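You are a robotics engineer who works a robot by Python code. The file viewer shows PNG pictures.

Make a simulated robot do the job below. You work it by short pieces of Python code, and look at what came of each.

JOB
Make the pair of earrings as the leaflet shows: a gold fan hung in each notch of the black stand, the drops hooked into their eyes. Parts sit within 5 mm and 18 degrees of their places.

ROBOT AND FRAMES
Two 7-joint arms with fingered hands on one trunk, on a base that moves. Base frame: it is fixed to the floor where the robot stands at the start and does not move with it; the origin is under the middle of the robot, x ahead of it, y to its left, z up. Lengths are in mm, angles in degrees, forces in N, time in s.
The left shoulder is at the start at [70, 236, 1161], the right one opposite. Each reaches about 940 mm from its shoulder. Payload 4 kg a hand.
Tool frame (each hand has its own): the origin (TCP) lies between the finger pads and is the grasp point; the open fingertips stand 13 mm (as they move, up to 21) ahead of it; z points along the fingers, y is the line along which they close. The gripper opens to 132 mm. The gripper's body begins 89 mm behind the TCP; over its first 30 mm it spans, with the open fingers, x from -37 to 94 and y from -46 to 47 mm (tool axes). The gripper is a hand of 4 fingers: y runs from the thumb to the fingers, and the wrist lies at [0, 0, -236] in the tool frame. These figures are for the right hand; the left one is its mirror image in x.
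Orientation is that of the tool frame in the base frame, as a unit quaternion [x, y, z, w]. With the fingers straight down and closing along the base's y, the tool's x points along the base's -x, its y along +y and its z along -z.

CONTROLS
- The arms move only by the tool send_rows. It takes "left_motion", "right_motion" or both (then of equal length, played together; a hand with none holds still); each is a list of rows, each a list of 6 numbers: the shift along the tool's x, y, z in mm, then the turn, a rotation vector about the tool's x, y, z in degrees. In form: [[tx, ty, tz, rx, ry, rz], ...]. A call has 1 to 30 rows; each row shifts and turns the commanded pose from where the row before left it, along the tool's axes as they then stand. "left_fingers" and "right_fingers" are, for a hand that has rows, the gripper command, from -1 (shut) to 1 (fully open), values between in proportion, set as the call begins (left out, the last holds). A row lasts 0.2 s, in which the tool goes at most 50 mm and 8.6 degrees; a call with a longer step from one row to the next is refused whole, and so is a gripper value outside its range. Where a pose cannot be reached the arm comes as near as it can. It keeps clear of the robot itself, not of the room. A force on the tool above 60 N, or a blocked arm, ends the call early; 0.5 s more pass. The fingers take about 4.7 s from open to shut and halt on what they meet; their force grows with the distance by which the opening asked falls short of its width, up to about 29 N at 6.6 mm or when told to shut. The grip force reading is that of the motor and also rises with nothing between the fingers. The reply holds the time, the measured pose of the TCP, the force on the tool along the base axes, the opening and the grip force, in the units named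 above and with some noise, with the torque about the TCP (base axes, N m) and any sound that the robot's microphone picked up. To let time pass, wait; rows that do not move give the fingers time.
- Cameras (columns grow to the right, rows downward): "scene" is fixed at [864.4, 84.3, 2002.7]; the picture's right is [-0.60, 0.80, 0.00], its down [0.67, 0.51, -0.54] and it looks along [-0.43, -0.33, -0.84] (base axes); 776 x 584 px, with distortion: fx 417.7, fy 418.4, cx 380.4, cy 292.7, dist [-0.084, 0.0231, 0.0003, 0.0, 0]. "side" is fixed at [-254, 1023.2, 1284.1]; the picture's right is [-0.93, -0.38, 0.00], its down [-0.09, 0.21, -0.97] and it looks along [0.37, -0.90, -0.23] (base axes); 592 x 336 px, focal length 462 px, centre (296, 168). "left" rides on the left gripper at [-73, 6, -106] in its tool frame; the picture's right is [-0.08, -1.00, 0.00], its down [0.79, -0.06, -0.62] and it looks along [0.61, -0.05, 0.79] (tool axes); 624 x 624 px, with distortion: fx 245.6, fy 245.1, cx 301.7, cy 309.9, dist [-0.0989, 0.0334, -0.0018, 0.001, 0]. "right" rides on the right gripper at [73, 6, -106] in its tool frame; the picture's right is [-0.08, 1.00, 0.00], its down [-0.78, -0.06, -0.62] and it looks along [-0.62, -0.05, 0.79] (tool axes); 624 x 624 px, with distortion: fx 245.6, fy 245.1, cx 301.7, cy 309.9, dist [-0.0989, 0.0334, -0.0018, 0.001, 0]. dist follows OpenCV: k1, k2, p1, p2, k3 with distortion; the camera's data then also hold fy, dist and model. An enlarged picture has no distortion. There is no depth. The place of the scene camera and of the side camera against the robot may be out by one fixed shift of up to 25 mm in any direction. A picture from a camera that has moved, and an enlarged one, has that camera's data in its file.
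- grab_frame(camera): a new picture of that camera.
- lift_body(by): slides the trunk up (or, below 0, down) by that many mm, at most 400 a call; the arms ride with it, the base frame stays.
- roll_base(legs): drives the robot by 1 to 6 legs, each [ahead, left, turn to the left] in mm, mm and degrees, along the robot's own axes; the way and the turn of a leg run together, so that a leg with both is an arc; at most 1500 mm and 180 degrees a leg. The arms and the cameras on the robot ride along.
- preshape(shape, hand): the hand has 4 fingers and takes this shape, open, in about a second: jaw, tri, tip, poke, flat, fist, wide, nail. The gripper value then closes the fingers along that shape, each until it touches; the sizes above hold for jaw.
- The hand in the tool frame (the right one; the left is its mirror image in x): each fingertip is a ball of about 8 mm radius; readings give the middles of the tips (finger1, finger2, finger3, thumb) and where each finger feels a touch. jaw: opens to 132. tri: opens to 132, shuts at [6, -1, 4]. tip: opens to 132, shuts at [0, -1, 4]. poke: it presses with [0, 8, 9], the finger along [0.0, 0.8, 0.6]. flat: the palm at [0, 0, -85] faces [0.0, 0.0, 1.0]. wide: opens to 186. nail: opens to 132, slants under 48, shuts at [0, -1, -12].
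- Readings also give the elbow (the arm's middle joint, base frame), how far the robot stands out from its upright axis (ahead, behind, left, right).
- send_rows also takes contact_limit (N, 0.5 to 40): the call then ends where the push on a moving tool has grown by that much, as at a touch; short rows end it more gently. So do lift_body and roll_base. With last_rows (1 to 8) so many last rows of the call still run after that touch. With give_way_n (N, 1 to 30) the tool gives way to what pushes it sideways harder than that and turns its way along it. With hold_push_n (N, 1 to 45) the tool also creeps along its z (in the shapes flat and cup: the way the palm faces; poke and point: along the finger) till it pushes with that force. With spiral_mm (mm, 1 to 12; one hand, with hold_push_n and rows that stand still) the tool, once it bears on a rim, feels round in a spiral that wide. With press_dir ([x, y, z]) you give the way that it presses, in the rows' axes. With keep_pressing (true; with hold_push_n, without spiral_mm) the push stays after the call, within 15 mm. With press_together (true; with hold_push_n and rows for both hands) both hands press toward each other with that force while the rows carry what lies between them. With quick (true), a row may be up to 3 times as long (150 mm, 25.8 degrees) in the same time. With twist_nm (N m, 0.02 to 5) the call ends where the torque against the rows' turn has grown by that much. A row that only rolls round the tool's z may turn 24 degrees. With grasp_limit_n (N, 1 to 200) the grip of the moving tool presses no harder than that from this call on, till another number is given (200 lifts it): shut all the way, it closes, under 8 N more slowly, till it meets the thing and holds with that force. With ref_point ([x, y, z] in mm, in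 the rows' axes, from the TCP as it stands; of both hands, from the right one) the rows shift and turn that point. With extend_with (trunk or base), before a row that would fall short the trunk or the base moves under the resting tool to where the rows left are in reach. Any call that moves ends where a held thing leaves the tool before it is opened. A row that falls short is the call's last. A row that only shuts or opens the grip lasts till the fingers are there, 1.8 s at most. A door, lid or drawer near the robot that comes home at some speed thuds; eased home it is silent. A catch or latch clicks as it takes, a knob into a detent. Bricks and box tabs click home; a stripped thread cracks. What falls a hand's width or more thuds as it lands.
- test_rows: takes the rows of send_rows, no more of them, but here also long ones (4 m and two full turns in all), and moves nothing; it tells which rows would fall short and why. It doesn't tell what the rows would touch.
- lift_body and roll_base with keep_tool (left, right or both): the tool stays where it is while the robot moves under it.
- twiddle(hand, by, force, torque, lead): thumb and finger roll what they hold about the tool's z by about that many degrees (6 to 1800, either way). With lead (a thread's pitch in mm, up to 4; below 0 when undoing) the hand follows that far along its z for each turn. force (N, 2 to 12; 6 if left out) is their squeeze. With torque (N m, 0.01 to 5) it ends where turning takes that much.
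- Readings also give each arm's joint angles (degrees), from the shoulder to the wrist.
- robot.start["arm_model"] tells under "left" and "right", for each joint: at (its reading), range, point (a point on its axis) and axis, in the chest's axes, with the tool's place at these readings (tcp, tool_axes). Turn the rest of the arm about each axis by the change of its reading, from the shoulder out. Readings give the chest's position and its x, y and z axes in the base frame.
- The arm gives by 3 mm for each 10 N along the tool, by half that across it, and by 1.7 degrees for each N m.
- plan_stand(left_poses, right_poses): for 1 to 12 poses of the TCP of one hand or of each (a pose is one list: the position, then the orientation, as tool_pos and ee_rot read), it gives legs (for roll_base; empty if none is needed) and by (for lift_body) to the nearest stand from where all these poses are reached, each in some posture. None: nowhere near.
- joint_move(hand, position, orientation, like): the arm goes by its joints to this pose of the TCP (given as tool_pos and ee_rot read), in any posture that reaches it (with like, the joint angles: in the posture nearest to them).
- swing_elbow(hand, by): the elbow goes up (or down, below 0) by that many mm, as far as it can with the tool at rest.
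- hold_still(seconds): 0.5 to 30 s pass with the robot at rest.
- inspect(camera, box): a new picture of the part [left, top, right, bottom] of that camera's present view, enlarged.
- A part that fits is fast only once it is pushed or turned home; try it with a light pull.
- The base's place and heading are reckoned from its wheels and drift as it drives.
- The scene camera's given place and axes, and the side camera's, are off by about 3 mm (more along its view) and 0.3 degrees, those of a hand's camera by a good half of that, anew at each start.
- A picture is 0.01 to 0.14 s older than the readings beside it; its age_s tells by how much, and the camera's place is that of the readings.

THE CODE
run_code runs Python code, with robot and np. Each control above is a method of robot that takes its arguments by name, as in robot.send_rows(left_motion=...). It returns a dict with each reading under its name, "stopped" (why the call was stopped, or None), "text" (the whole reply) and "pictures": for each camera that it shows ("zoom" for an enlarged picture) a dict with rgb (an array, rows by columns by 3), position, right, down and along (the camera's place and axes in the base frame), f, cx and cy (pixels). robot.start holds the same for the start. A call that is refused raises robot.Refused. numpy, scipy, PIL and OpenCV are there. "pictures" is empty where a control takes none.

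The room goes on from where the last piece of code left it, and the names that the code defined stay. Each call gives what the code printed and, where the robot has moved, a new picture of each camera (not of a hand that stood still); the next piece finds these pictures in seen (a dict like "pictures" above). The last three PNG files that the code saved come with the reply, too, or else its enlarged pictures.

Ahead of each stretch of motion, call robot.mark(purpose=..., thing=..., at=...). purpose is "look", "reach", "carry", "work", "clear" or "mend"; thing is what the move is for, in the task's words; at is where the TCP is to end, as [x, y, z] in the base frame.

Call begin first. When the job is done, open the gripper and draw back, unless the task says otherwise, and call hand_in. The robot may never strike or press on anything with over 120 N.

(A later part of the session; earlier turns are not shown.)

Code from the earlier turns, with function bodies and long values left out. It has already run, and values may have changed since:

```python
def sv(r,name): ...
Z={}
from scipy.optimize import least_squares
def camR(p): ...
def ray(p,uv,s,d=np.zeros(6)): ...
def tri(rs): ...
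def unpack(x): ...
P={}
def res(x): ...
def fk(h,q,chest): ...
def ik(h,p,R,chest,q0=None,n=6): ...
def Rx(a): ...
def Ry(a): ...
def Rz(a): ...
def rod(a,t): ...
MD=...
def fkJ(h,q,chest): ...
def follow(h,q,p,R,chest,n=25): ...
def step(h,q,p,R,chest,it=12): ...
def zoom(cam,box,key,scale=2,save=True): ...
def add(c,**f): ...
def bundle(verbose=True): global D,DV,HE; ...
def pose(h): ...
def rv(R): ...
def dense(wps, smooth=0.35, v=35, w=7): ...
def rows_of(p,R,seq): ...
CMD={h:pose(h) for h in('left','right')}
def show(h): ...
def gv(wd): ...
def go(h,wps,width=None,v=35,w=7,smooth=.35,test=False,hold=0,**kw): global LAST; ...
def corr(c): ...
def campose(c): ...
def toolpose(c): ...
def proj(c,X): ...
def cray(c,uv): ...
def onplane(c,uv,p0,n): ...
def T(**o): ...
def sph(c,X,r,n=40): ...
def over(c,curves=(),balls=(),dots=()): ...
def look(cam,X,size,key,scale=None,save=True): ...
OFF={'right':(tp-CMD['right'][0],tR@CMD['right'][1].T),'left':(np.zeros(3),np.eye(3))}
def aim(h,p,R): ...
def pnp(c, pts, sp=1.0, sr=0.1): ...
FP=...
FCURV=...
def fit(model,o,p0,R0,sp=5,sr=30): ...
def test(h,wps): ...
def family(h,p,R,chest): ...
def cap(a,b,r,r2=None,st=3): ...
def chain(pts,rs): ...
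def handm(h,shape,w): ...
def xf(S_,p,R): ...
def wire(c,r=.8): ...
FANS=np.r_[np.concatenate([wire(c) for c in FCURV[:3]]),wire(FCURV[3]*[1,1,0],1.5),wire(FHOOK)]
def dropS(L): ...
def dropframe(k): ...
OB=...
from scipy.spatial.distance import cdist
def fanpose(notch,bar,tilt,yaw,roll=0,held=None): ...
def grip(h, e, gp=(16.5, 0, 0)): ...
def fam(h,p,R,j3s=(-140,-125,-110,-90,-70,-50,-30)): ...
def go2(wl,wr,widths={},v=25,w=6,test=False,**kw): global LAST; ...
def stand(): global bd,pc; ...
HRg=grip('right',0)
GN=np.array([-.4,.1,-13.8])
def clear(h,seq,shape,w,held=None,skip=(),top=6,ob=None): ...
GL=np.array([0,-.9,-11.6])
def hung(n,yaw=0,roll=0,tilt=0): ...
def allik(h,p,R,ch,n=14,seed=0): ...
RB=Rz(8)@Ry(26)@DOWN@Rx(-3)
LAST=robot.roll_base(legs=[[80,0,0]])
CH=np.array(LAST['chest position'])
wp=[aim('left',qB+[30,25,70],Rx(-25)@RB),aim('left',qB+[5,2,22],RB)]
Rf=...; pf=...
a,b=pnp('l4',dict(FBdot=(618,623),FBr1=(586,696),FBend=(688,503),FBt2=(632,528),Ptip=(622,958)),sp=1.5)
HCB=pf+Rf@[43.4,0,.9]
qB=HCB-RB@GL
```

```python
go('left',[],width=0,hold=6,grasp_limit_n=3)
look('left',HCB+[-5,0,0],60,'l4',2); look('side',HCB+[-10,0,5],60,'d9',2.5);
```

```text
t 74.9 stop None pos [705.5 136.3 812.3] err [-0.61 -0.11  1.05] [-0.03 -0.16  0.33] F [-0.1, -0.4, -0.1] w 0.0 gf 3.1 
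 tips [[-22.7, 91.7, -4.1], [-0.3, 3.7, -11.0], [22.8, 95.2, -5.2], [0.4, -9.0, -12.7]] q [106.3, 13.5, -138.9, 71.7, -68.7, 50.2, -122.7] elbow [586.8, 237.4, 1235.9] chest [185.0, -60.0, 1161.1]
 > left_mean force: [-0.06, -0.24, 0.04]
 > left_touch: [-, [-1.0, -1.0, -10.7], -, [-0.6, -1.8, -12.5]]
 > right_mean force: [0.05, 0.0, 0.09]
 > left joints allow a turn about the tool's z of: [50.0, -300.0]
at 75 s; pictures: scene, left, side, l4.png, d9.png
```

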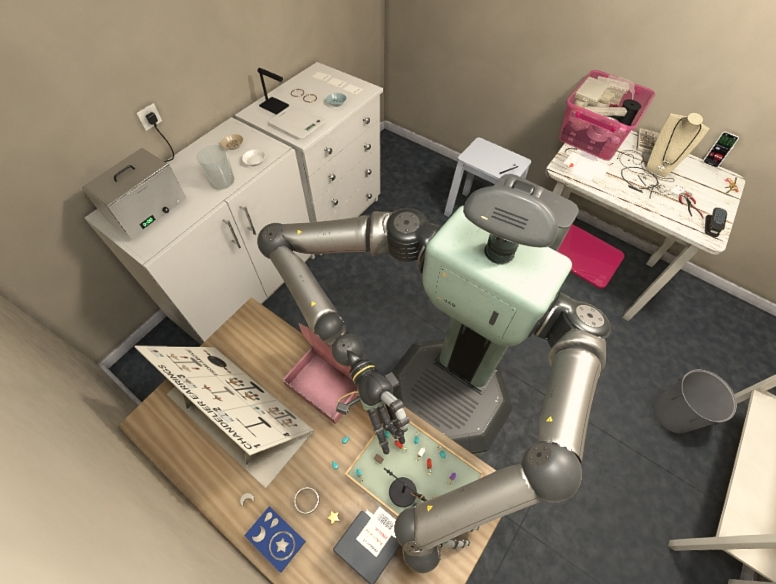

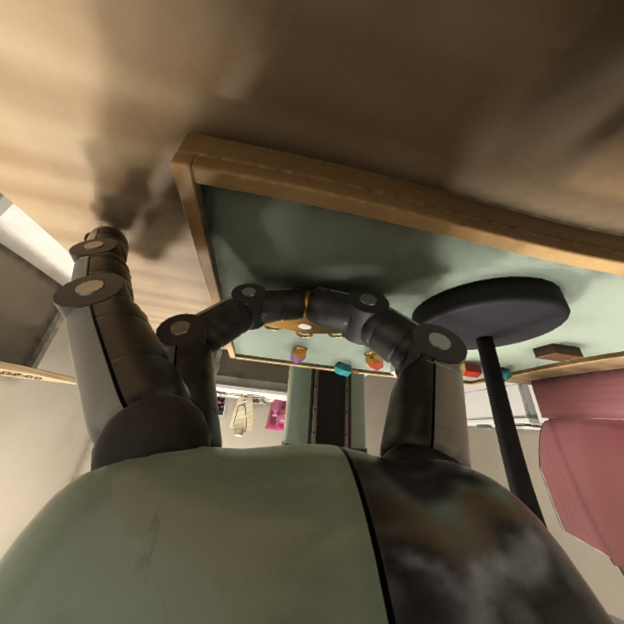

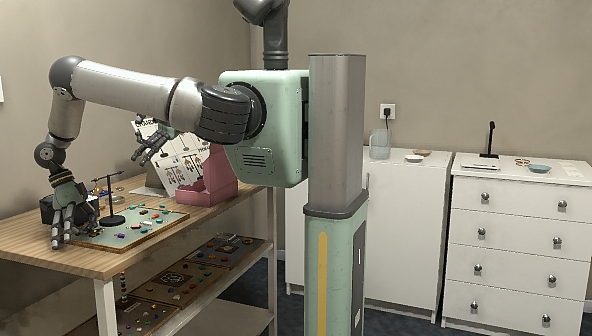

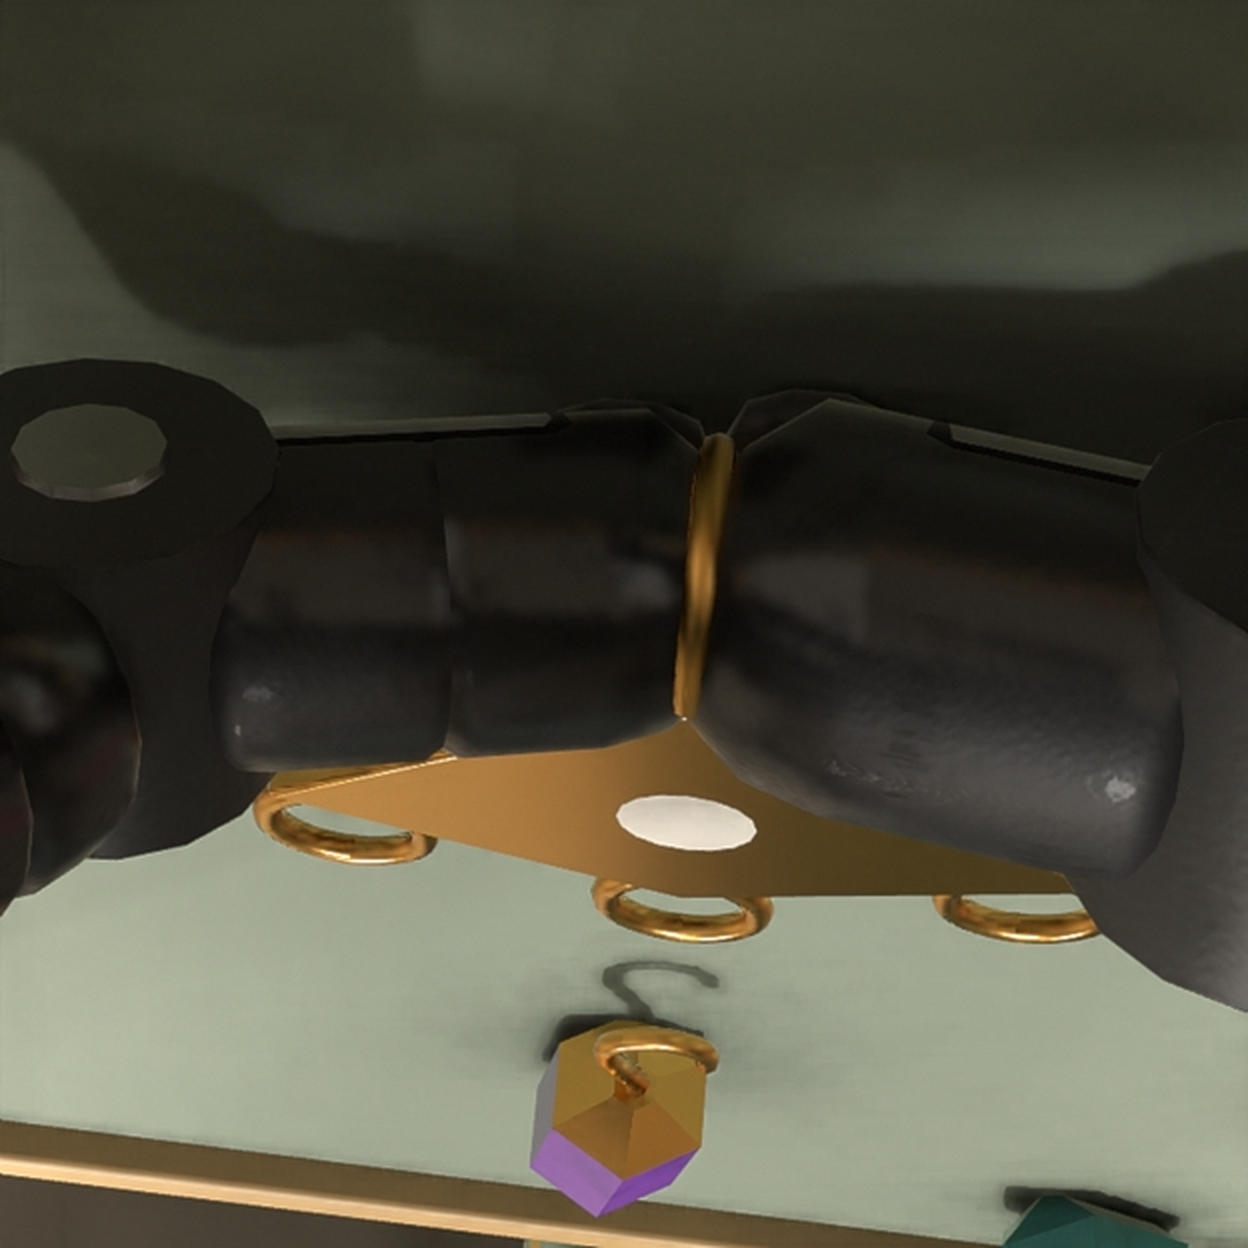

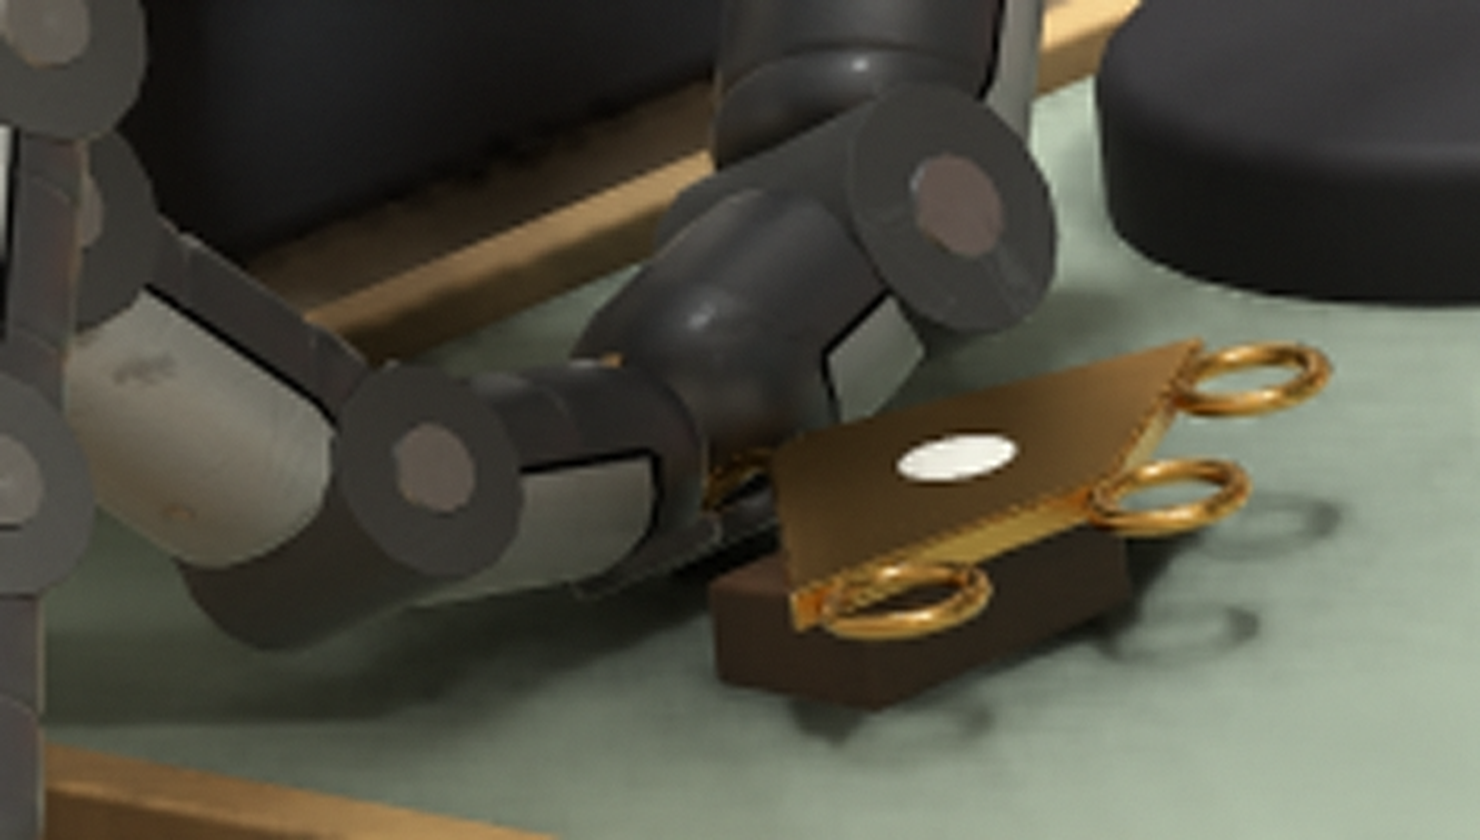

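```python
Z['l4']['d']=corr('l4')+np.r_[CMD['left'][0]+OFF['left'][0]-toolpose('l4')[0],rv(OFF['left'][1]@CMD['left'][1]@toolpose('l4')[1].T)]
p2,R2=fit(FP,{'l4':dict(dot=(686,822),r1=(682,905),r2=(346,827),r0=(1025,907))},pf,Rz(12)); a,b=toolpose('l4'); print(p2,rv(R2))
p3,R3=fit(FP,{'d9':dict(dot=(956,456),r0=(1252,378),r1=(1168,496),r2=(905,600))},pf,Rz(12)); print(p3,rv(R3))
p2,R2=fit(FP,{'l4':dict(dot=(686,822),r1=(682,905),r2=(346,827),r0=(1025,907)),'d9':dict(dot=(956,456),r0=(1252,378),r1=(1168,496),r2=(905,600))},pf,Rz(12)); print(p2,rv(R2))
HL=(b.T@(p2-a),b.T@R2); print(HL, HL[0]+HL[1]@[43.4,0,0])
# right hand at the notch
for yw in(-15,-8,0):
    sq=dense([fanpose('nA',bb,t,yw,0,HRg) for bb,t in(([38,0,17],20),([37.5,0,3.5],16),([44.5,0,.2],16))],v=4)
    print(yw,sq[-1][1][:,2]); clear('right',sq,'nail',3); allik('right',*sq[-1],CH,n=8)
```

```text
fit res mm [-0.   0.1 -0.   0.2  0.  -0.1  0.  -0.1]
[666.93 129.71 823.72] [-2.45  0.56  9.82]
fit res mm [-0.1 -0.   0.1  0.   0.1 -0.  -0.   0. ]
[664.84 131.4  825.65] [-2.44 -0.26 10.07]
fit res mm [ 0.2  0.6  0.2  0.6  0.2  0.3  0.4  0.4 -0.3  0.5 -0.1  0.5 -0.1  0.4 -0.3  0.4]
[667.23 129.44 824.23] [-2.47  0.12  9.87]
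(array([38.79, -4.09,  6.92]), array([[-0.9 ,  0.01,  0.43],
       [ 0.06,  0.99,  0.09],
       [-0.43,  0.1 , -0.9 ]])) [ -0.31  -1.7  -11.76]
-15 [ 0.26  0.97 -0.  ]
6 [('thumb-bar', 8.3, 0), ('splay-box', 11.7, 0), ('fing-bar', 14.4, 3), ('palm-pink', 28.4, 5), ('thumb-post', 31.0, 3), ('fing-post', 32.9, 5)]
   [  94.   29. -146.  104.   53.    6. -172.] [ 564. -450. 1157.]
-8 [ 0.14  0.99 -0.  ]
6 [('splay-box', 3.5, 0), ('thumb-bar', 8.0, 0), ('fing-bar', 14.5, 3), ('palm-pink', 29.1, 5), ('thumb-post', 32.1, 1), ('fing-post', 32.6, 5)]
   [  89.   33. -137.  100.   44.   19. -172.] [ 552. -470. 1137.]
0 [0. 1. 0.]
6 [('splay-box', -4.5, 0), ('thumb-bar', 7.7, 0), ('fing-bar', 14.4, 3), ('palm-leaf', 31.5, 0), ('fing-post', 32.3, 5), ('thumb-post', 32.7, 0)]
   [  89.   32. -136.   93.   44.   30. -168.] [ 557. -461. 1133.]
at 75 s; pictures: none, as the robot has not moved
```

```python
def fam2(h,p,R,q0,j3s=(-135,-120,-105,-90)):
    lo,hi=MD[h]['rg'].T; idx=[0,1,3,4,5,6]; x0=np.array(q0,float)[idx]; o=[]
    for j3 in j3s:
        def f(x):
            X,Rr,_,_=fkJ(h,np.insert(x,2,j3),CH); return np.r_[X-p,rv(Rr@R.T)*3]
        s=least_squares(f,x0,max_nfev=30)
        if s.cost<.1: x0=s.x.copy(); o.append(np.insert(s.x,2,j3).round().astype(int).tolist())
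    print('   ',o)
for e,t,yw,ro in((0,16,-15,0),(0,28,-18,0),(0,28,-24,0),(0,34,-22,0),(-15,16,-18,0),(-15,26,-20,0),(12,16,-18,0),(12,24,-18,0)):
    H=grip('right',e)
    sq=dense([fanpose('nA',bb,t,yw,ro,H) for bb in([38,0,17],[37.5,0,3.5],[44.5,0,.2])],v=4)
    print(e,t,yw,sq[-1][1][:,2]); clear('right',sq,'nail',3,top=5); fam2('right',*sq[-1],[89,33,-137,100,44,19,-172])
print(OB['box'].min(0),OB['box'].max(0))
```

```text
0 16 -15 [ 0.26  0.97 -0.  ]
7 [('thumb-bar', 8.1, 0), ('splay-box', 11.2, 0), ('fing-bar', 14.1, 3), ('palm-pink', 28.4, 6), ('thumb-post', 31.0, 3)]
    [[88, 36, -135, 105, 43, 10, -177], [79, 41, -120, 106, 30, 13, -182], [68, 45, -105, 107, 19, 15, -188], [58, 46, -90, 107, 8, 16, -193]]
0 28 -18 [0.31 0.95 0.  ]
7 [('thumb-bar', 7.7, 2), ('fing-bar', 14.3, 3), ('splay-box', 22.2, 0), ('palm-pink', 29.0, 6), ('thumb-post', 30.3, 3)]
    [[88, 36, -135, 108, 43, 5, -167], [78, 42, -120, 109, 31, 8, -172], [68, 45, -105, 110, 20, 10, -177], [57, 46, -90, 110, 10, 11, -182]]
0 28 -24 [0.41 0.91 0.  ]
7 [('thumb-bar', 7.4, 2), ('palm-pink', 7.7, 6), ('fing-bar', 14.3, 3), ('splay-box', 28.2, 0), ('thumb-post', 28.6, 5)]
    [[86, 36, -135, 112, 45, -3, -170], [76, 42, -120, 113, 34, 0, -175], [66, 45, -105, 113, 23, 2, -180], [55, 46, -90, 113, 14, 3, -184]]
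0 34 -22 [0.37 0.93 0.  ]
7 [('thumb-bar', 7.3, 2), ('palm-pink', 12.5, 6), ('fing-bar', 14.3, 3), ('splay-box', 27.2, 0), ('splay-floor', 28.0, 0)]
    [[87, 36, -135, 111, 44, -1, -163], [77, 42, -120, 112, 33, 2, -169], [66, 45, -105, 113, 22, 4, -173], [55, 46, -90, 113, 12, 5, -177]]
-15 16 -18 [0.37 0.9  0.25]
7 [('palm-pink', -14.8, 0), ('thumb-bar', 8.3, 2), ('splay-box', 11.2, 0), ('fing-bar', 13.8, 3), ('palm-floor', 21.7, 6)]
    [[76, 31, -135, 99, 63, 7, -181], [68, 37, -120, 101, 51, 13, -186], [58, 40, -105, 102, 39, 17, -192], [48, 41, -90, 103, 27, 19, -197]]
-15 26 -20 [0.44 0.87 0.23]
7 [('palm-pink', -7.6, 0), ('thumb-bar', 7.9, 2), ('fing-bar', 14.1, 3), ('splay-box', 17.1, 0), ('block-T1', 21.2, 6)]
    [[76, 31, -135, 103, 63, 1, -176], [67, 37, -120, 105, 51, 7, -181], [57, 40, -105, 106, 40, 10, -186], [46, 42, -90, 107, 29, 13, -191]]
12 16 -18 [ 0.25  0.95 -0.2 ]
7 [('thumb-bar', 7.6, 0), ('fing-bar', 14.1, 3), ('splay-box', 19.7, 0), ('thumb-post', 30.3, 4), ('fing-post', 33.1, 6)]
    [[96, 37, -135, 110, 28, 5, -173], [87, 43, -120, 111, 16, 7, -179], [76, 46, -105, 111, 5, 8, -183], [65, 47, -90, 111, -5, 8, -188]]
12 24 -18 [ 0.22  0.96 -0.19]
7 [('thumb-bar', 7.6, 2), ('fing-bar', 14.4, 3), ('splay-box', 22.8, 0), ('thumb-post', 30.3, 3), ('fing-post', 31.7, 6)]
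    [[96, 37, -135, 110, 29, 7, -165], [87, 43, -120, 110, 16, 9, -171], [76, 46, -105, 111, 5, 10, -176], [65, 47, -90, 111, -5, 10, -180]]
[785  -9 815   2] [845  95 876   4]
at 75 s; pictures: none, as the robot has not moved
```

```python
def forearm(h,p,R,q0,j3):
    idx=[0,1,3,4,5,6]
    def f(x):
        X,Rr,_,_=fkJ(h,np.insert(x,2,j3),CH); return np.r_[X-p,rv(Rr@R.T)*3]
    s=least_squares(f,np.array(q0,float)[idx],max_nfev=30); q=np.insert(s.x,2,j3); pts=fkJ(h,q,CH)[2]
    A=np.r_[cap(pts[3],pts[4],46,st=10),cap(pts[4],pts[5],42,st=10)]
    return q.round().astype(int).tolist(),{o:round((cdist(A[:,:3],OB[o][:,:3])-A[:,3:]-OB[o][:,3]).min()) for o in('pink','leaf')}
HRg=grip('right',10); HRg=(HRg[0]+[-.4,.8,-2.5],HRg[1])
P['HO2']=np.array([655,135,1050.])
gv_=fanpose('HO2',[43,0,0],80,-10,0,HL); tk=fanpose('HO2',[43,0,0],80,-10,0,HRg)
heldL=xf(FANS,*HL)
wl=[(CMD['left'][0]+[0,2,20],CMD['left'][1]),(CMD['left'][0]+[-22,48,75],CMD['left'][1]),aim('left',gv_[0]+[15,35,-80],gv_[1]),aim('left',*gv_)]
sq=go('left',wl,v=22,w=5,test=True); clear('left',sq[1:],'nail',0,held=heldL,skip=('fanB',))
OFF['right']=(np.array([-1.5,.5,2]),np.eye(3))
hv=(tk[0]-45*tk[1][:,2],tk[1])
sq=go('right',[aim('right',*hv),aim('right',*tk)],v=15,test=True); clear('right',sq,'nail',20,skip=('fanB',))
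LH=np.concatenate([xf(v,*gv_) for v in handm('left','nail',0).values()]); clear('right',sq,'nail',20,ob={'L':LH})
for s_ in sq[::4]+[fanpose('nA',[44.5,0,.2],32,-15,0,HRg)]: print([forearm('right',*s_,LAST['right_joint angles'],j) for j in(-95,-120)])
```

```text
14 every row is in reach
left fingertips at the last pose, as now bent (base frame): [[696.0, 223.0, 1044.0], [658.0, 140.0, 1049.0], [654.0, 233.0, 1059.0], [656.0, 127.0, 1049.0]]
13 [('thumb-hungB', 2.7, 2), ('palm-bar', 12.3, 0), ('thumb-bar', 17.3, 4), ('palm-hungB', 18.2, 0), ('thumb-floor', 27.5, 0), ('splay-floor', 27.7, 0)]
13 every row is in reach
right fingertips at the last pose, as now bent (base frame): [[672.0, 144.0, 950.0], [635.0, 144.0, 1026.0], [627.0, 143.0, 940.0], [629.0, 144.0, 1062.0]]
13 [('palm-pink', 21.2, 0), ('splay-post', 25.6, 5), ('splay-hungB', 26.8, 8), ('splay-bar', 26.9, 2), ('fing-hungB', 66.6, 10), ('fing-bar', 67.9, 10)]
13 [('thumb-L', 2.9, 8), ('palm-L', 6.8, 12), ('fing-L', 12.0, 9), ('splay-L', 33.0, 12), ('cam-L', 40.5, 12), ('block-L', 62.9, 12)]
[([79, 58, -95, 133, 7, -4, -114], {'pink': 15, 'leaf': 237}), ([99, 54, -120, 133, 21, -4, -111], {'pink': 15, 'leaf': 237})]
[([78, 48, -95, 126, 5, 2, -114], {'pink': 12, 'leaf': 215}), ([98, 43, -120, 125, 23, 1, -109], {'pink': 13, 'leaf': 214})]
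[([78, 37, -95, 117, 3, 9, -114], {'pink': 16, 'leaf': 191}), ([97, 32, -120, 116, 24, 7, -106], {'pink': 28, 'leaf': 189})]
[([78, 29, -95, 111, 3, 7, -114], {'pink': 20, 'leaf': 195}), ([97, 23, -120, 111, 26, 4, -103], {'pink': 46, 'leaf': 196})]
[([68, 46, -95, 108, 0, 15, -172], {'pink': -32, 'leaf': 103}), ([86, 42, -120, 108, 18, 14, -163], {'pink': -7, 'leaf': 103})]
at 75 s; pictures: scene, side
```

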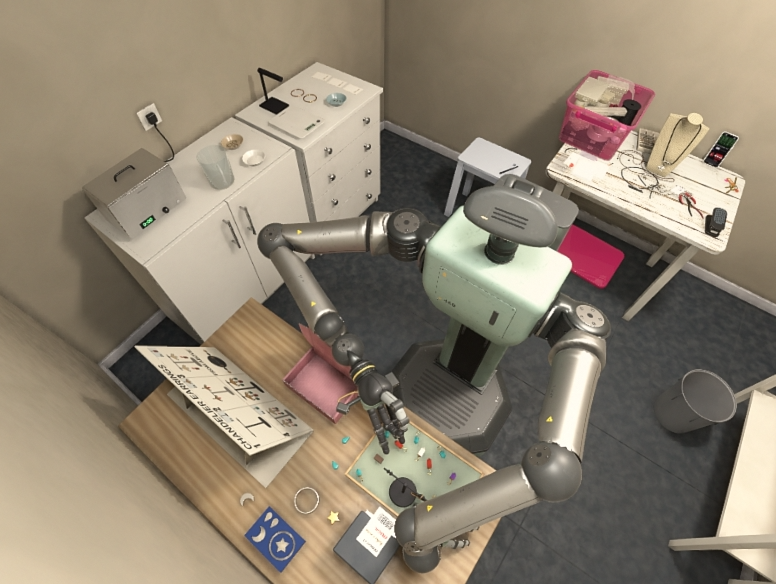

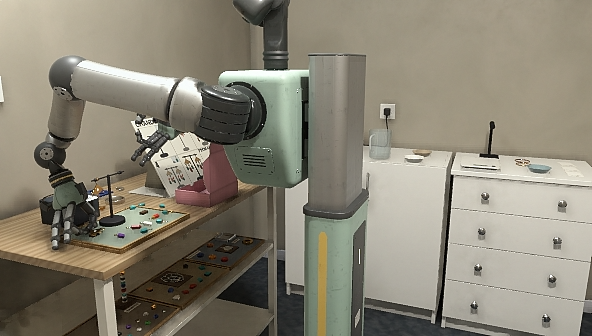

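```python
def forearm(h,p,R,q0,j3):
    idx=[0,1,3,4,5,6]
    def f(x):
        X,Rr,_,_=fkJ(h,np.insert(x,2,j3),CH); return np.r_[X-p,rv(Rr@R.T)*3]
    s=least_squares(f,np.array(q0,float)[idx],max_nfev=30); q=np.insert(s.x,2,j3); pts=fkJ(h,q,CH)[2]
    A=np.r_[cap(pts[3],pts[4],38,st=10),cap(pts[4],pts[5],36,st=10)]
    return q.round().astype(int).tolist(),{o:round((cdist(A[:,:3],OB[o][:,:3])-A[:,3:]-OB[o][:,3]).min()) for o in('pink','leaf')}
H=grip('right',8)
for t,yw,ro in((32,-15,0),(32,-8,0),(32,-3,0),(32,-12,10),(32,-12,-10),(32,-8,12),(32,-8,-12),(36,-12,14),(36,-12,-14)):
    sq=dense([fanpose('nA',bb,t,yw,ro,H) for bb in([38,0,17],[37.5,0,3.5],[44.5,0,.2])],v=4)
    print(t,yw,ro,sq[-1][1][:,2],(Rz(yw)@Ry(t-90)@Rz(ro))[:,1]); clear('right',sq,'nail',3,top=4); print('  ',[forearm('right',*sq[-1],[89,33,-137,100,44,19,-172],j) for j in(-95,-120)])
look('scene',[570,-260,1030],360,'s6',1.5)
pts=fkJ('right',LAST['right_joint angles'],CH)[2]; print(pts.round())
over('s6',balls=[(pts[4],38),(pts[5],36),((pts[3]+pts[4])/2,38)],dots=OB['pink'][::3,:3])
```

```text
32 -15 0 [ 0.19  0.98 -0.12] [0.26 0.97 0.  ]
7 [('thumb-bar', 7.6, 2), ('fing-bar', 14.4, 3), ('splay-box', 18.6, 0), ('thumb-post', 31.0, 2)]
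   [([67, 46, -95, 108, 2, 15, -172], {'pink': -29, 'leaf': 109}), ([84, 42, -120, 108, 21, 14, -164], {'pink': -7, 'leaf': 109})]
32 -8 0 [ 0.06  0.99 -0.12] [0.14 0.99 0.  ]
7 [('thumb-bar', 7.7, 0), ('splay-box', 11.4, 0), ('fing-bar', 14.4, 3), ('fing-post', 31.7, 6)]
   [([69, 45, -95, 103, -1, 25, -172], {'pink': -15, 'leaf': 85}), ([85, 41, -120, 103, 19, 24, -163], {'pink': 8, 'leaf': 85})]
32 -3 0 [-0.02  0.99 -0.12] [0.05 1.   0.  ]
7 [('thumb-bar', 7.3, 0), ('splay-box', 8.8, 0), ('fing-bar', 14.3, 3), ('fing-post', 32.2, 5)]
   [([70, 43, -95, 100, -4, 32, -173], {'pink': -5, 'leaf': 69}), ([86, 39, -120, 99, 19, 31, -162], {'pink': 17, 'leaf': 69})]
32 -12 10 [ 0.04  0.96 -0.26] [ 0.11  0.98 -0.15]
7 [('thumb-bar', 7.0, 0), ('fing-bar', 13.8, 3), ('splay-box', 15.0, 0), ('splay-floor', 34.5, 6)]
   [([74, 45, -95, 105, -11, 23, -170], {'pink': 10, 'leaf': 97}), ([91, 41, -120, 105, 9, 23, -161], {'pink': 35, 'leaf': 97})]
32 -12 -10 [0.23 0.97 0.03] [0.29 0.94 0.15]
7 [('thumb-bar', 6.9, 2), ('fing-bar', 13.6, 3), ('splay-box', 14.3, 3), ('palm-pink', 23.0, 0)]
   [([61, 45, -95, 106, 12, 18, -175], {'pink': -40, 'leaf': 101}), ([78, 41, -120, 105, 32, 15, -166], {'pink': -27, 'leaf': 101})]
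32 -8 12 [-0.05  0.96 -0.29] [ 0.03  0.98 -0.18]
7 [('thumb-bar', 6.5, 0), ('splay-box', 10.9, 0), ('fing-bar', 13.7, 3), ('splay-floor', 34.9, 6)]
   [([76, 43, -95, 101, -15, 29, -171], {'pink': 24, 'leaf': 84}), ([92, 39, -120, 102, 7, 29, -161], {'pink': 50, 'leaf': 84})]
32 -8 -12 [0.18 0.98 0.06] [0.25 0.95 0.18]
7 [('thumb-bar', 6.9, 2), ('splay-box', 9.4, 3), ('fing-bar', 13.4, 3), ('palm-pink', 18.5, 0)]
   [([61, 44, -95, 104, 13, 23, -175], {'pink': -36, 'leaf': 88}), ([77, 40, -120, 102, 33, 20, -165], {'pink': -23, 'leaf': 88})]
36 -12 14 [-0.02  0.95 -0.3 ] [ 0.06  0.98 -0.2 ]
7 [('thumb-bar', 6.7, 0), ('splay-box', 10.9, 0), ('fing-bar', 13.6, 3), ('splay-floor', 27.5, 0)]
   [([77, 44, -95, 103, -15, 26, -166], {'pink': 24, 'leaf': 93}), ([93, 40, -120, 103, 6, 27, -156], {'pink': 50, 'leaf': 93})]
36 -12 -14 [0.27 0.96 0.08] [0.34 0.92 0.2 ]
7 [('thumb-bar', 6.4, 1), ('splay-box', 11.9, 0), ('palm-pink', 12.3, 0), ('fing-bar', 13.2, 3)]
   [([59, 44, -95, 107, 17, 17, -172], {'pink': -46, 'leaf': 105}), ([76, 40, -120, 105, 36, 13, -164], {'pink': -34, 'leaf': 105})]
[[ 251. -223. 1162.]
 [ 251. -296. 1162.]
 [ 304. -385. 1155.]
 [ 454. -577. 1131.]
 [ 549. -316. 1085.]
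 [ 570. -240. 1087.]
 [ 589. -189. 1087.]]
at 75 s; pictures: s6.png
```

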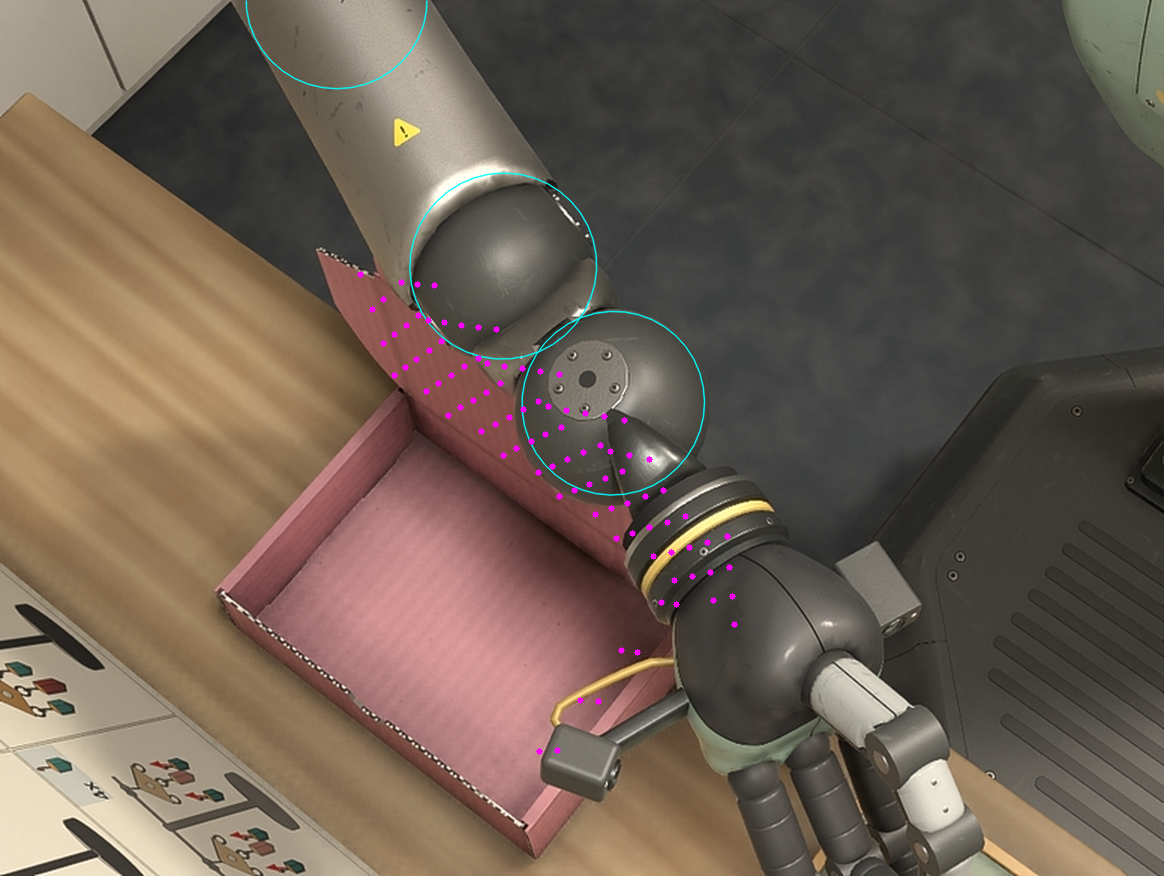

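```python
HRg=grip('right',7); HRg=(HRg[0]+[-.4,.8,-2.5],HRg[1])
P['HO2']=np.array([660,135,1065.])
gv_=fanpose('HO2',[43,0,0],80,-8,3,HL); tk=fanpose('HO2',[43,0,0],80,-8,3,HRg)
c0=CMD['left']
wl=[(c0[0]+[0,5,16],c0[1]),(c0[0]+[-14,62,52],c0[1]),aim('left',gv_[0]+[15,55,-100],gv_[1]),aim('left',*gv_)]
hv=(tk[0]-45*tk[1][:,2]-8*tk[1][:,0],tk[1])
sq=go2(wl,[aim('right',*hv)],v=22,w=5,test=True)
clear('left',dense([c0]+sq['left'],v=6)[2:],'nail',0,held=heldL,skip=('fanB',)); clear('right',sq['right'],'nail',20)
LH=np.concatenate([xf(v,*gv_) for v in handm('left','nail',0).values()]); clear('right',dense([hv,tk],v=5),'nail',20,ob={'L':LH})
def between(sq,wl=0,wr=20,held=None):
    o=[]
    for a_,b_ in zip(sq['left'],sq['right']):
        A=np.concatenate([xf(v,*a_) for v in list(handm('left','nail',wl).values())+([held] if held is not None else [])]); B=np.concatenate([xf(v,*b_) for v in handm('right','nail',wr).values()])
        o.append(round((cdist(A[:,:3],B[:,:3])-A[:,3:]-B[:,3]).min()))
    print(o)
between(sq,held=heldL)
```

```text
15 every row is in reach
left fingertips at the last pose, as now bent (base frame): [[693.0, 226.0, 1058.0], [663.0, 140.0, 1063.0], [650.0, 233.0, 1073.0], [662.0, 127.0, 1064.0]]
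right fingertips at the last pose, as now bent (base frame): [[670.0, 98.0, 965.0], [633.0, 97.0, 1041.0], [625.0, 95.0, 955.0], [627.0, 96.0, 1077.0]]
47 [('thumb-floor', 11.4, 0), ('splay-floor', 11.6, 0), ('fing-floor', 12.0, 0), ('palm-hungB', 12.5, 0), ('held-floor', 13.8, 0), ('thumb-hungB', 17.0, 6)]
15 [('palm-pink', 21.6, 0), ('splay-post', 29.0, 8), ('splay-bar', 29.2, 4), ('splay-hungB', 29.5, 12), ('fing-post', 77.1, 12), ('fing-bar', 77.6, 14)]
11 [('palm-L', 9.1, 10), ('thumb-L', 10.2, 10), ('fing-L', 15.0, 7), ('splay-L', 31.7, 10), ('cam-L', 39.4, 10), ('block-L', 66.0, 10)]
[142, 140, 142, 144, 137, 118, 98, 81, 67, 57, 45, 29, 23, 17, 15]
at 75 s; pictures: scene, side
```

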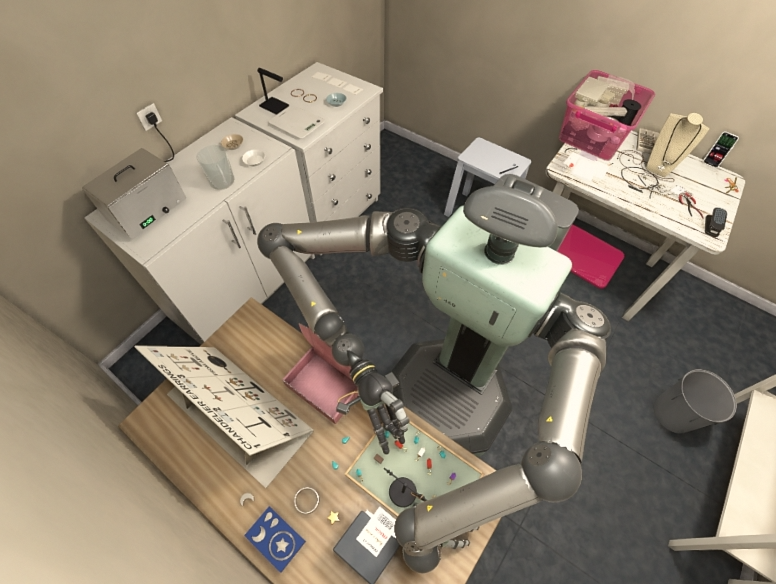

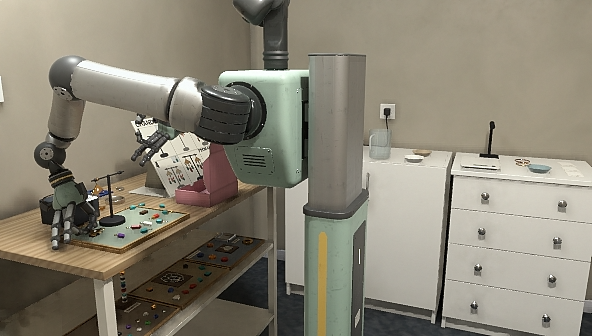

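```python
robot.mark(purpose='carry',thing='second gold fan',at=[float(v) for v in gv_[0].round()])
go2(wl,[aim('right',*hv)],v=20,w=5)
Rf=Rz(-8)@Ry(-10)@Rz(3); pf=P['HO2']-Rf@[43,0,0]
look('right',pf+Rf@[18,-10,0],100,'r12',2); look('left',pf+Rf@[18,-10,0],90,'l4',2); look('side',pf+Rf@[18,-10,0],80,'d9',2);
```

```text
t 79.3 stop None pos [ 657.9  138.1 1050.6] err [-0.99  1.27 -1.1 ] [0.17 0.15 0.28] F [0.2, -0.3, -0.8] w 0.0 gf 2.6 
 tips [[-22.6, 91.2, -3.3], [-0.3, 3.7, -11.0], [23.8, 91.7, -4.4], [0.4, -9.0, -12.7]] q [142.4, 15.4, -138.4, 96.3, -75.3, 57.6, -128.9] elbow [477.1, 248.9, 1418.7] chest [185.2, -59.6, 1162.8]
 > left_touch: [-, [-0.3, -1.3, -11.4], -, [-1.2, -2.5, -12.0]]
 > left joints allow a turn about the tool's z of: [40.0, -300.0]
 > right joints allow a turn about the tool's z of: [300.0, -70.0]
t 79.3 stop None pos [ 629.6  107.8 1060.3] err [0.59 2.49 2.16] [0.32 0.39 0.22] F [0.2, 0.4, 1.1] w 17.7 gf 0.0 
 tips [[23.4, 98.6, -9.4], [-0.3, 18.1, -11.2], [-23.0, 101.1, -10.7], [-0.1, -18.3, -11.6]] q [82.8, 35.8, -98.5, 115.7, 5.2, 12.0, -111.1] elbow [546.9, -474.4, 1119.0] chest [185.2, -59.6, 1162.8]
 > left_touch: [-, [-0.3, -1.3, -11.4], -, [-1.2, -2.5, -12.0]]
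 > left joints allow a turn about the tool's z of: [40.0, -300.0]
 > right joints allow a turn about the tool's z of: [300.0, -70.0]
at 79 s; pictures: scene, right, left, side, r12.png, l4.png, d9.png
```

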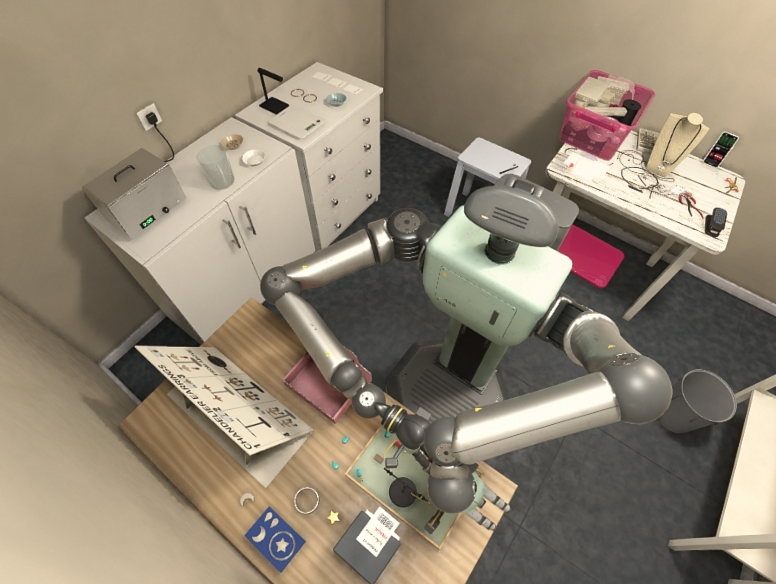

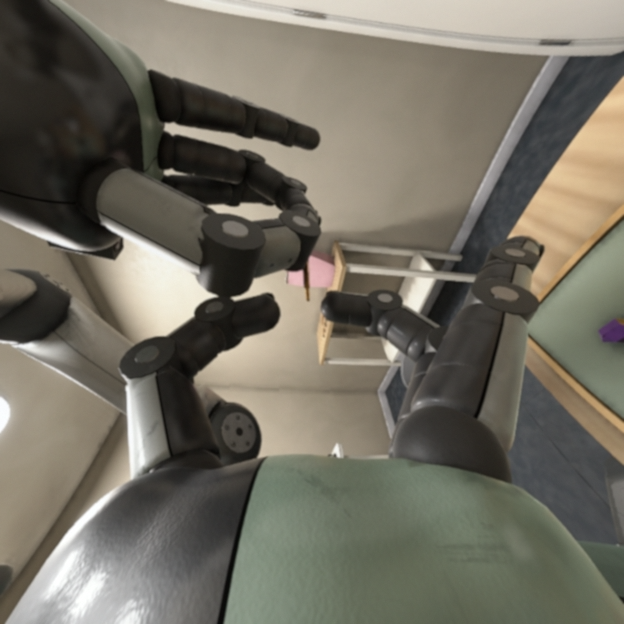

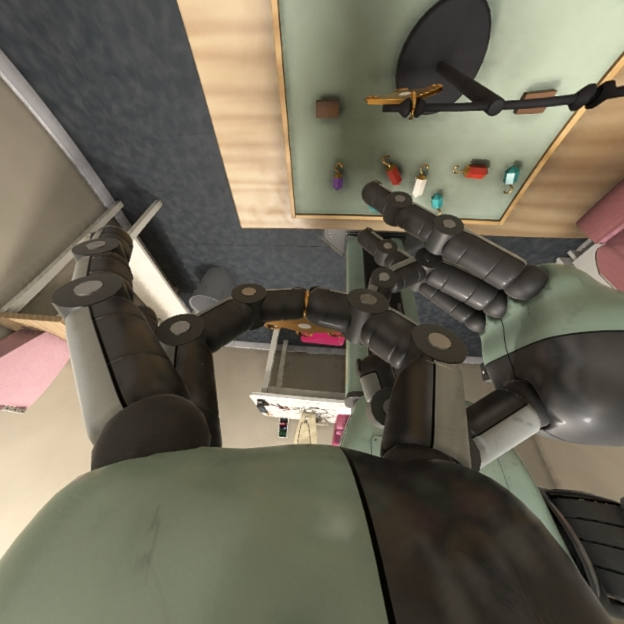

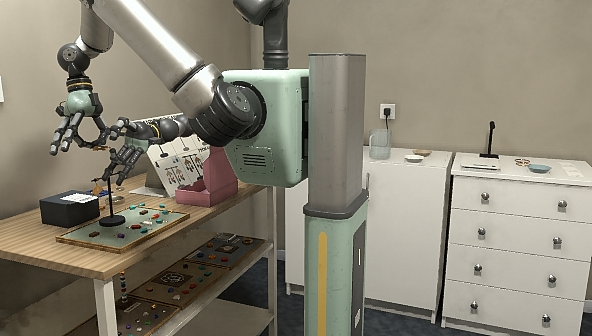

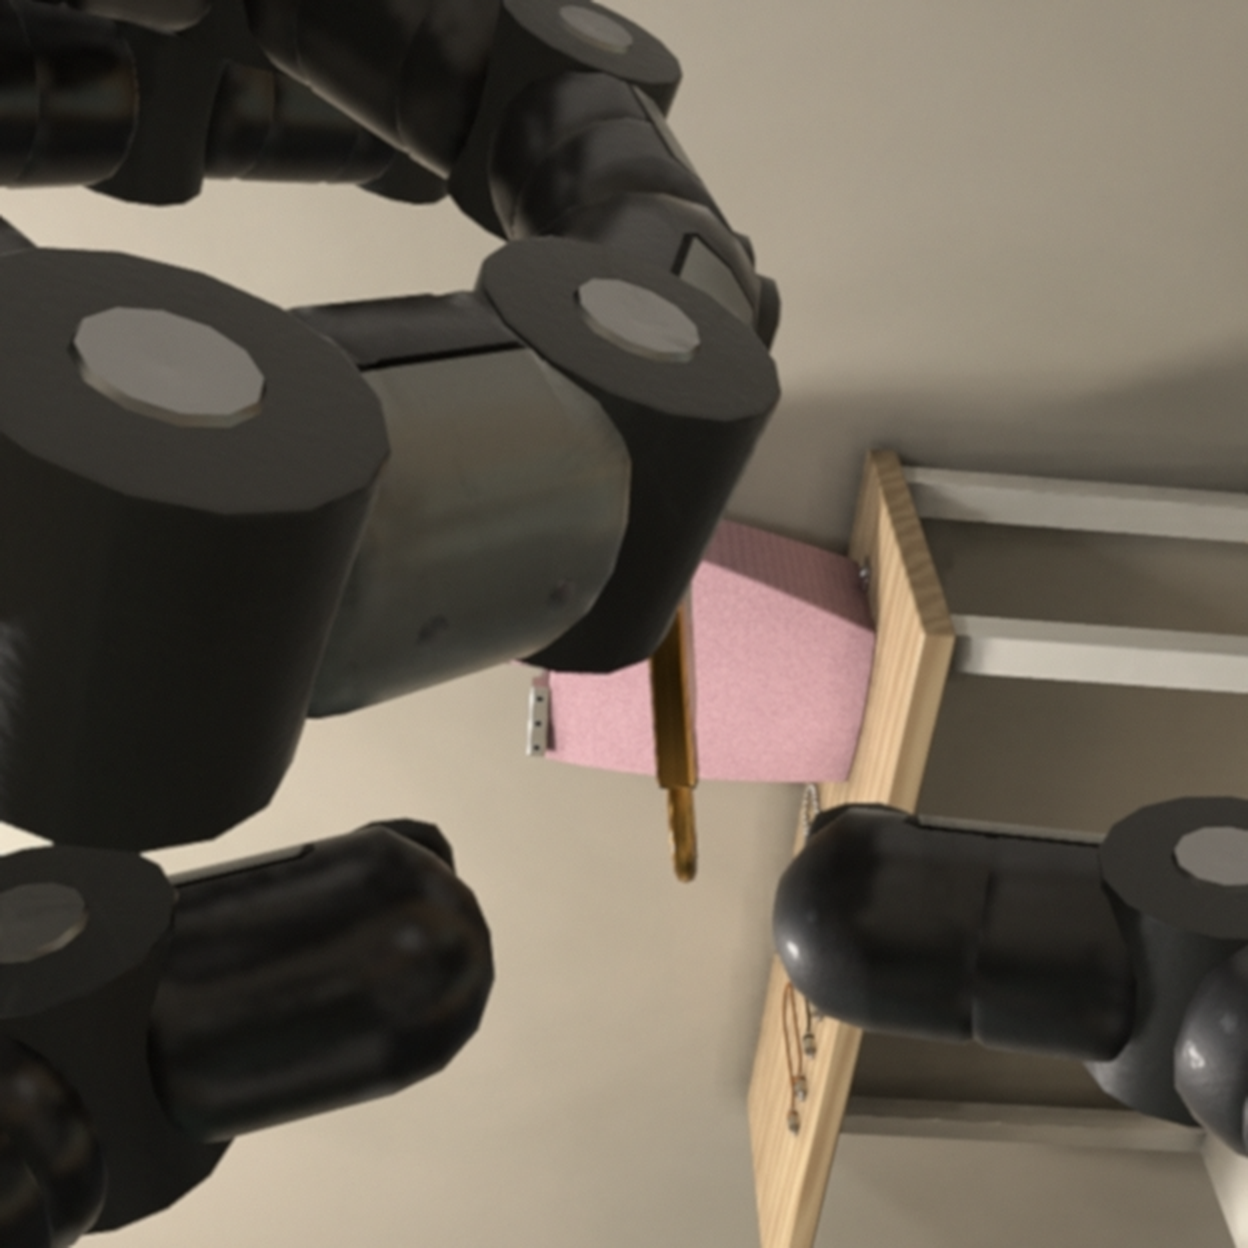

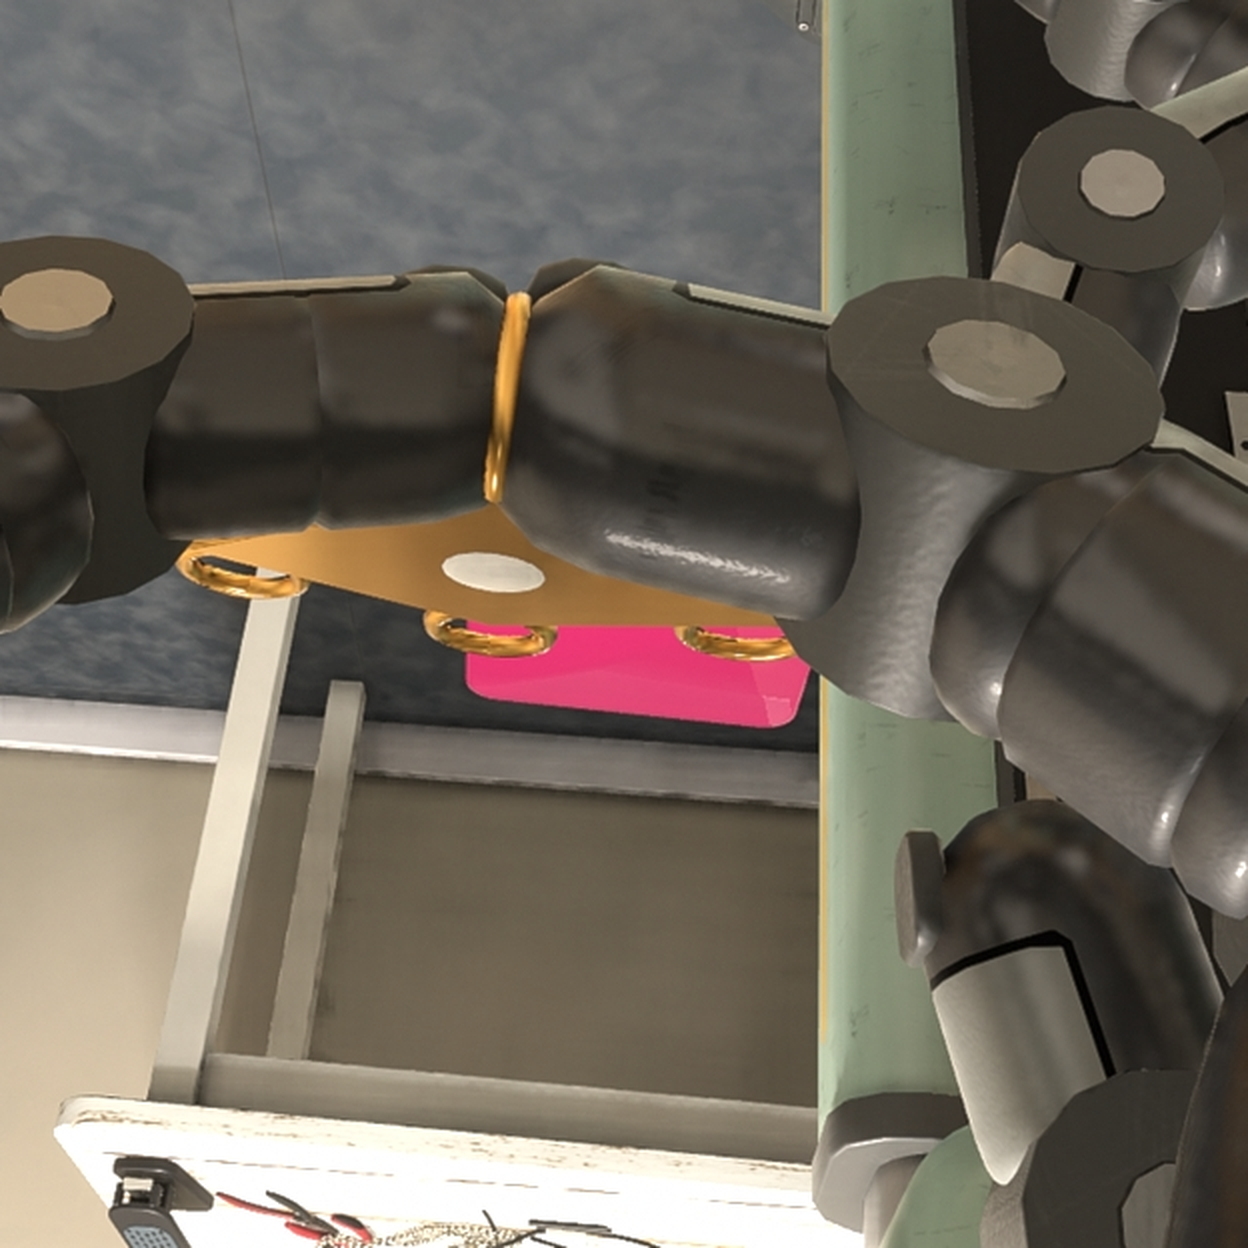

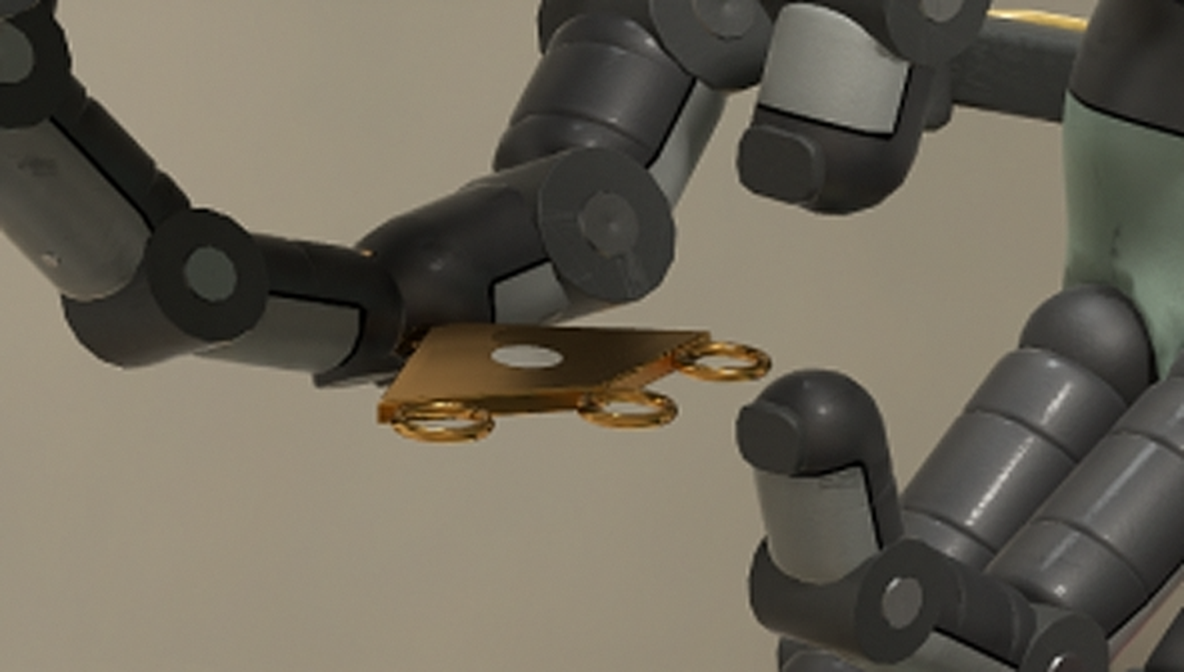

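```python
def setpose(c):
    h=Z[c]['cam']; Z[c].pop('d',None)
    for i in range(3):
        a,b=toolpose(c); Z[c]['d']=corr(c)+np.r_[CMD[h][0]+OFF[h][0]-a,rv(OFF[h][1]@CMD[h][1]@b.T)]
setpose('l4'); setpose('r12')
oL=dict(dot=(493,572),r1=(490,631),r2=(243,573),r0=(742,638)); oD=dict(dot=(526,356),r0=(723,360),r1=(628,408),r2=(442,421))
for o in({'l4':oL},{'d9':oD},{'l4':oL,'d9':oD}):
    p2,R2=fit(FP,o,pf,Rf); print(p2-pf,rv(R2@Rf.T))
a,b=toolpose('r12'); bl=[(a+b@(GN+[0,17.7,.9]),8),(a+b@(GN+[0,-17.7,-.9]),9.4)]
for c in('r12','d9','l4'): over(c,[np.array(c_)@R2.T+p2 for c_ in FCURV],balls=bl)
```

```text
fit res mm [-0.   0.2 -0.1  0.2  0.  -0.2  0.  -0.2]
[-0.01  0.56 -1.1 ] [-0.6  -0.17 -0.34]
fit res mm [-0.  -0.1  0.1  0.1 -0.1 -0.1  0.1  0.1]
[ 0.58  1.21 -2.65] [-0.42 -0.79  0.04]
fit res mm [-0.6 -0.5 -0.5 -0.5 -0.4 -0.9 -0.5 -1.   0.5 -0.6  0.6 -0.6  0.5 -0.8  0.6 -0.4]
[-0.08  1.13 -2.01] [-0.63 -0.42 -0.  ]
at 79 s; pictures: r12.png, d9.png, l4.png
```

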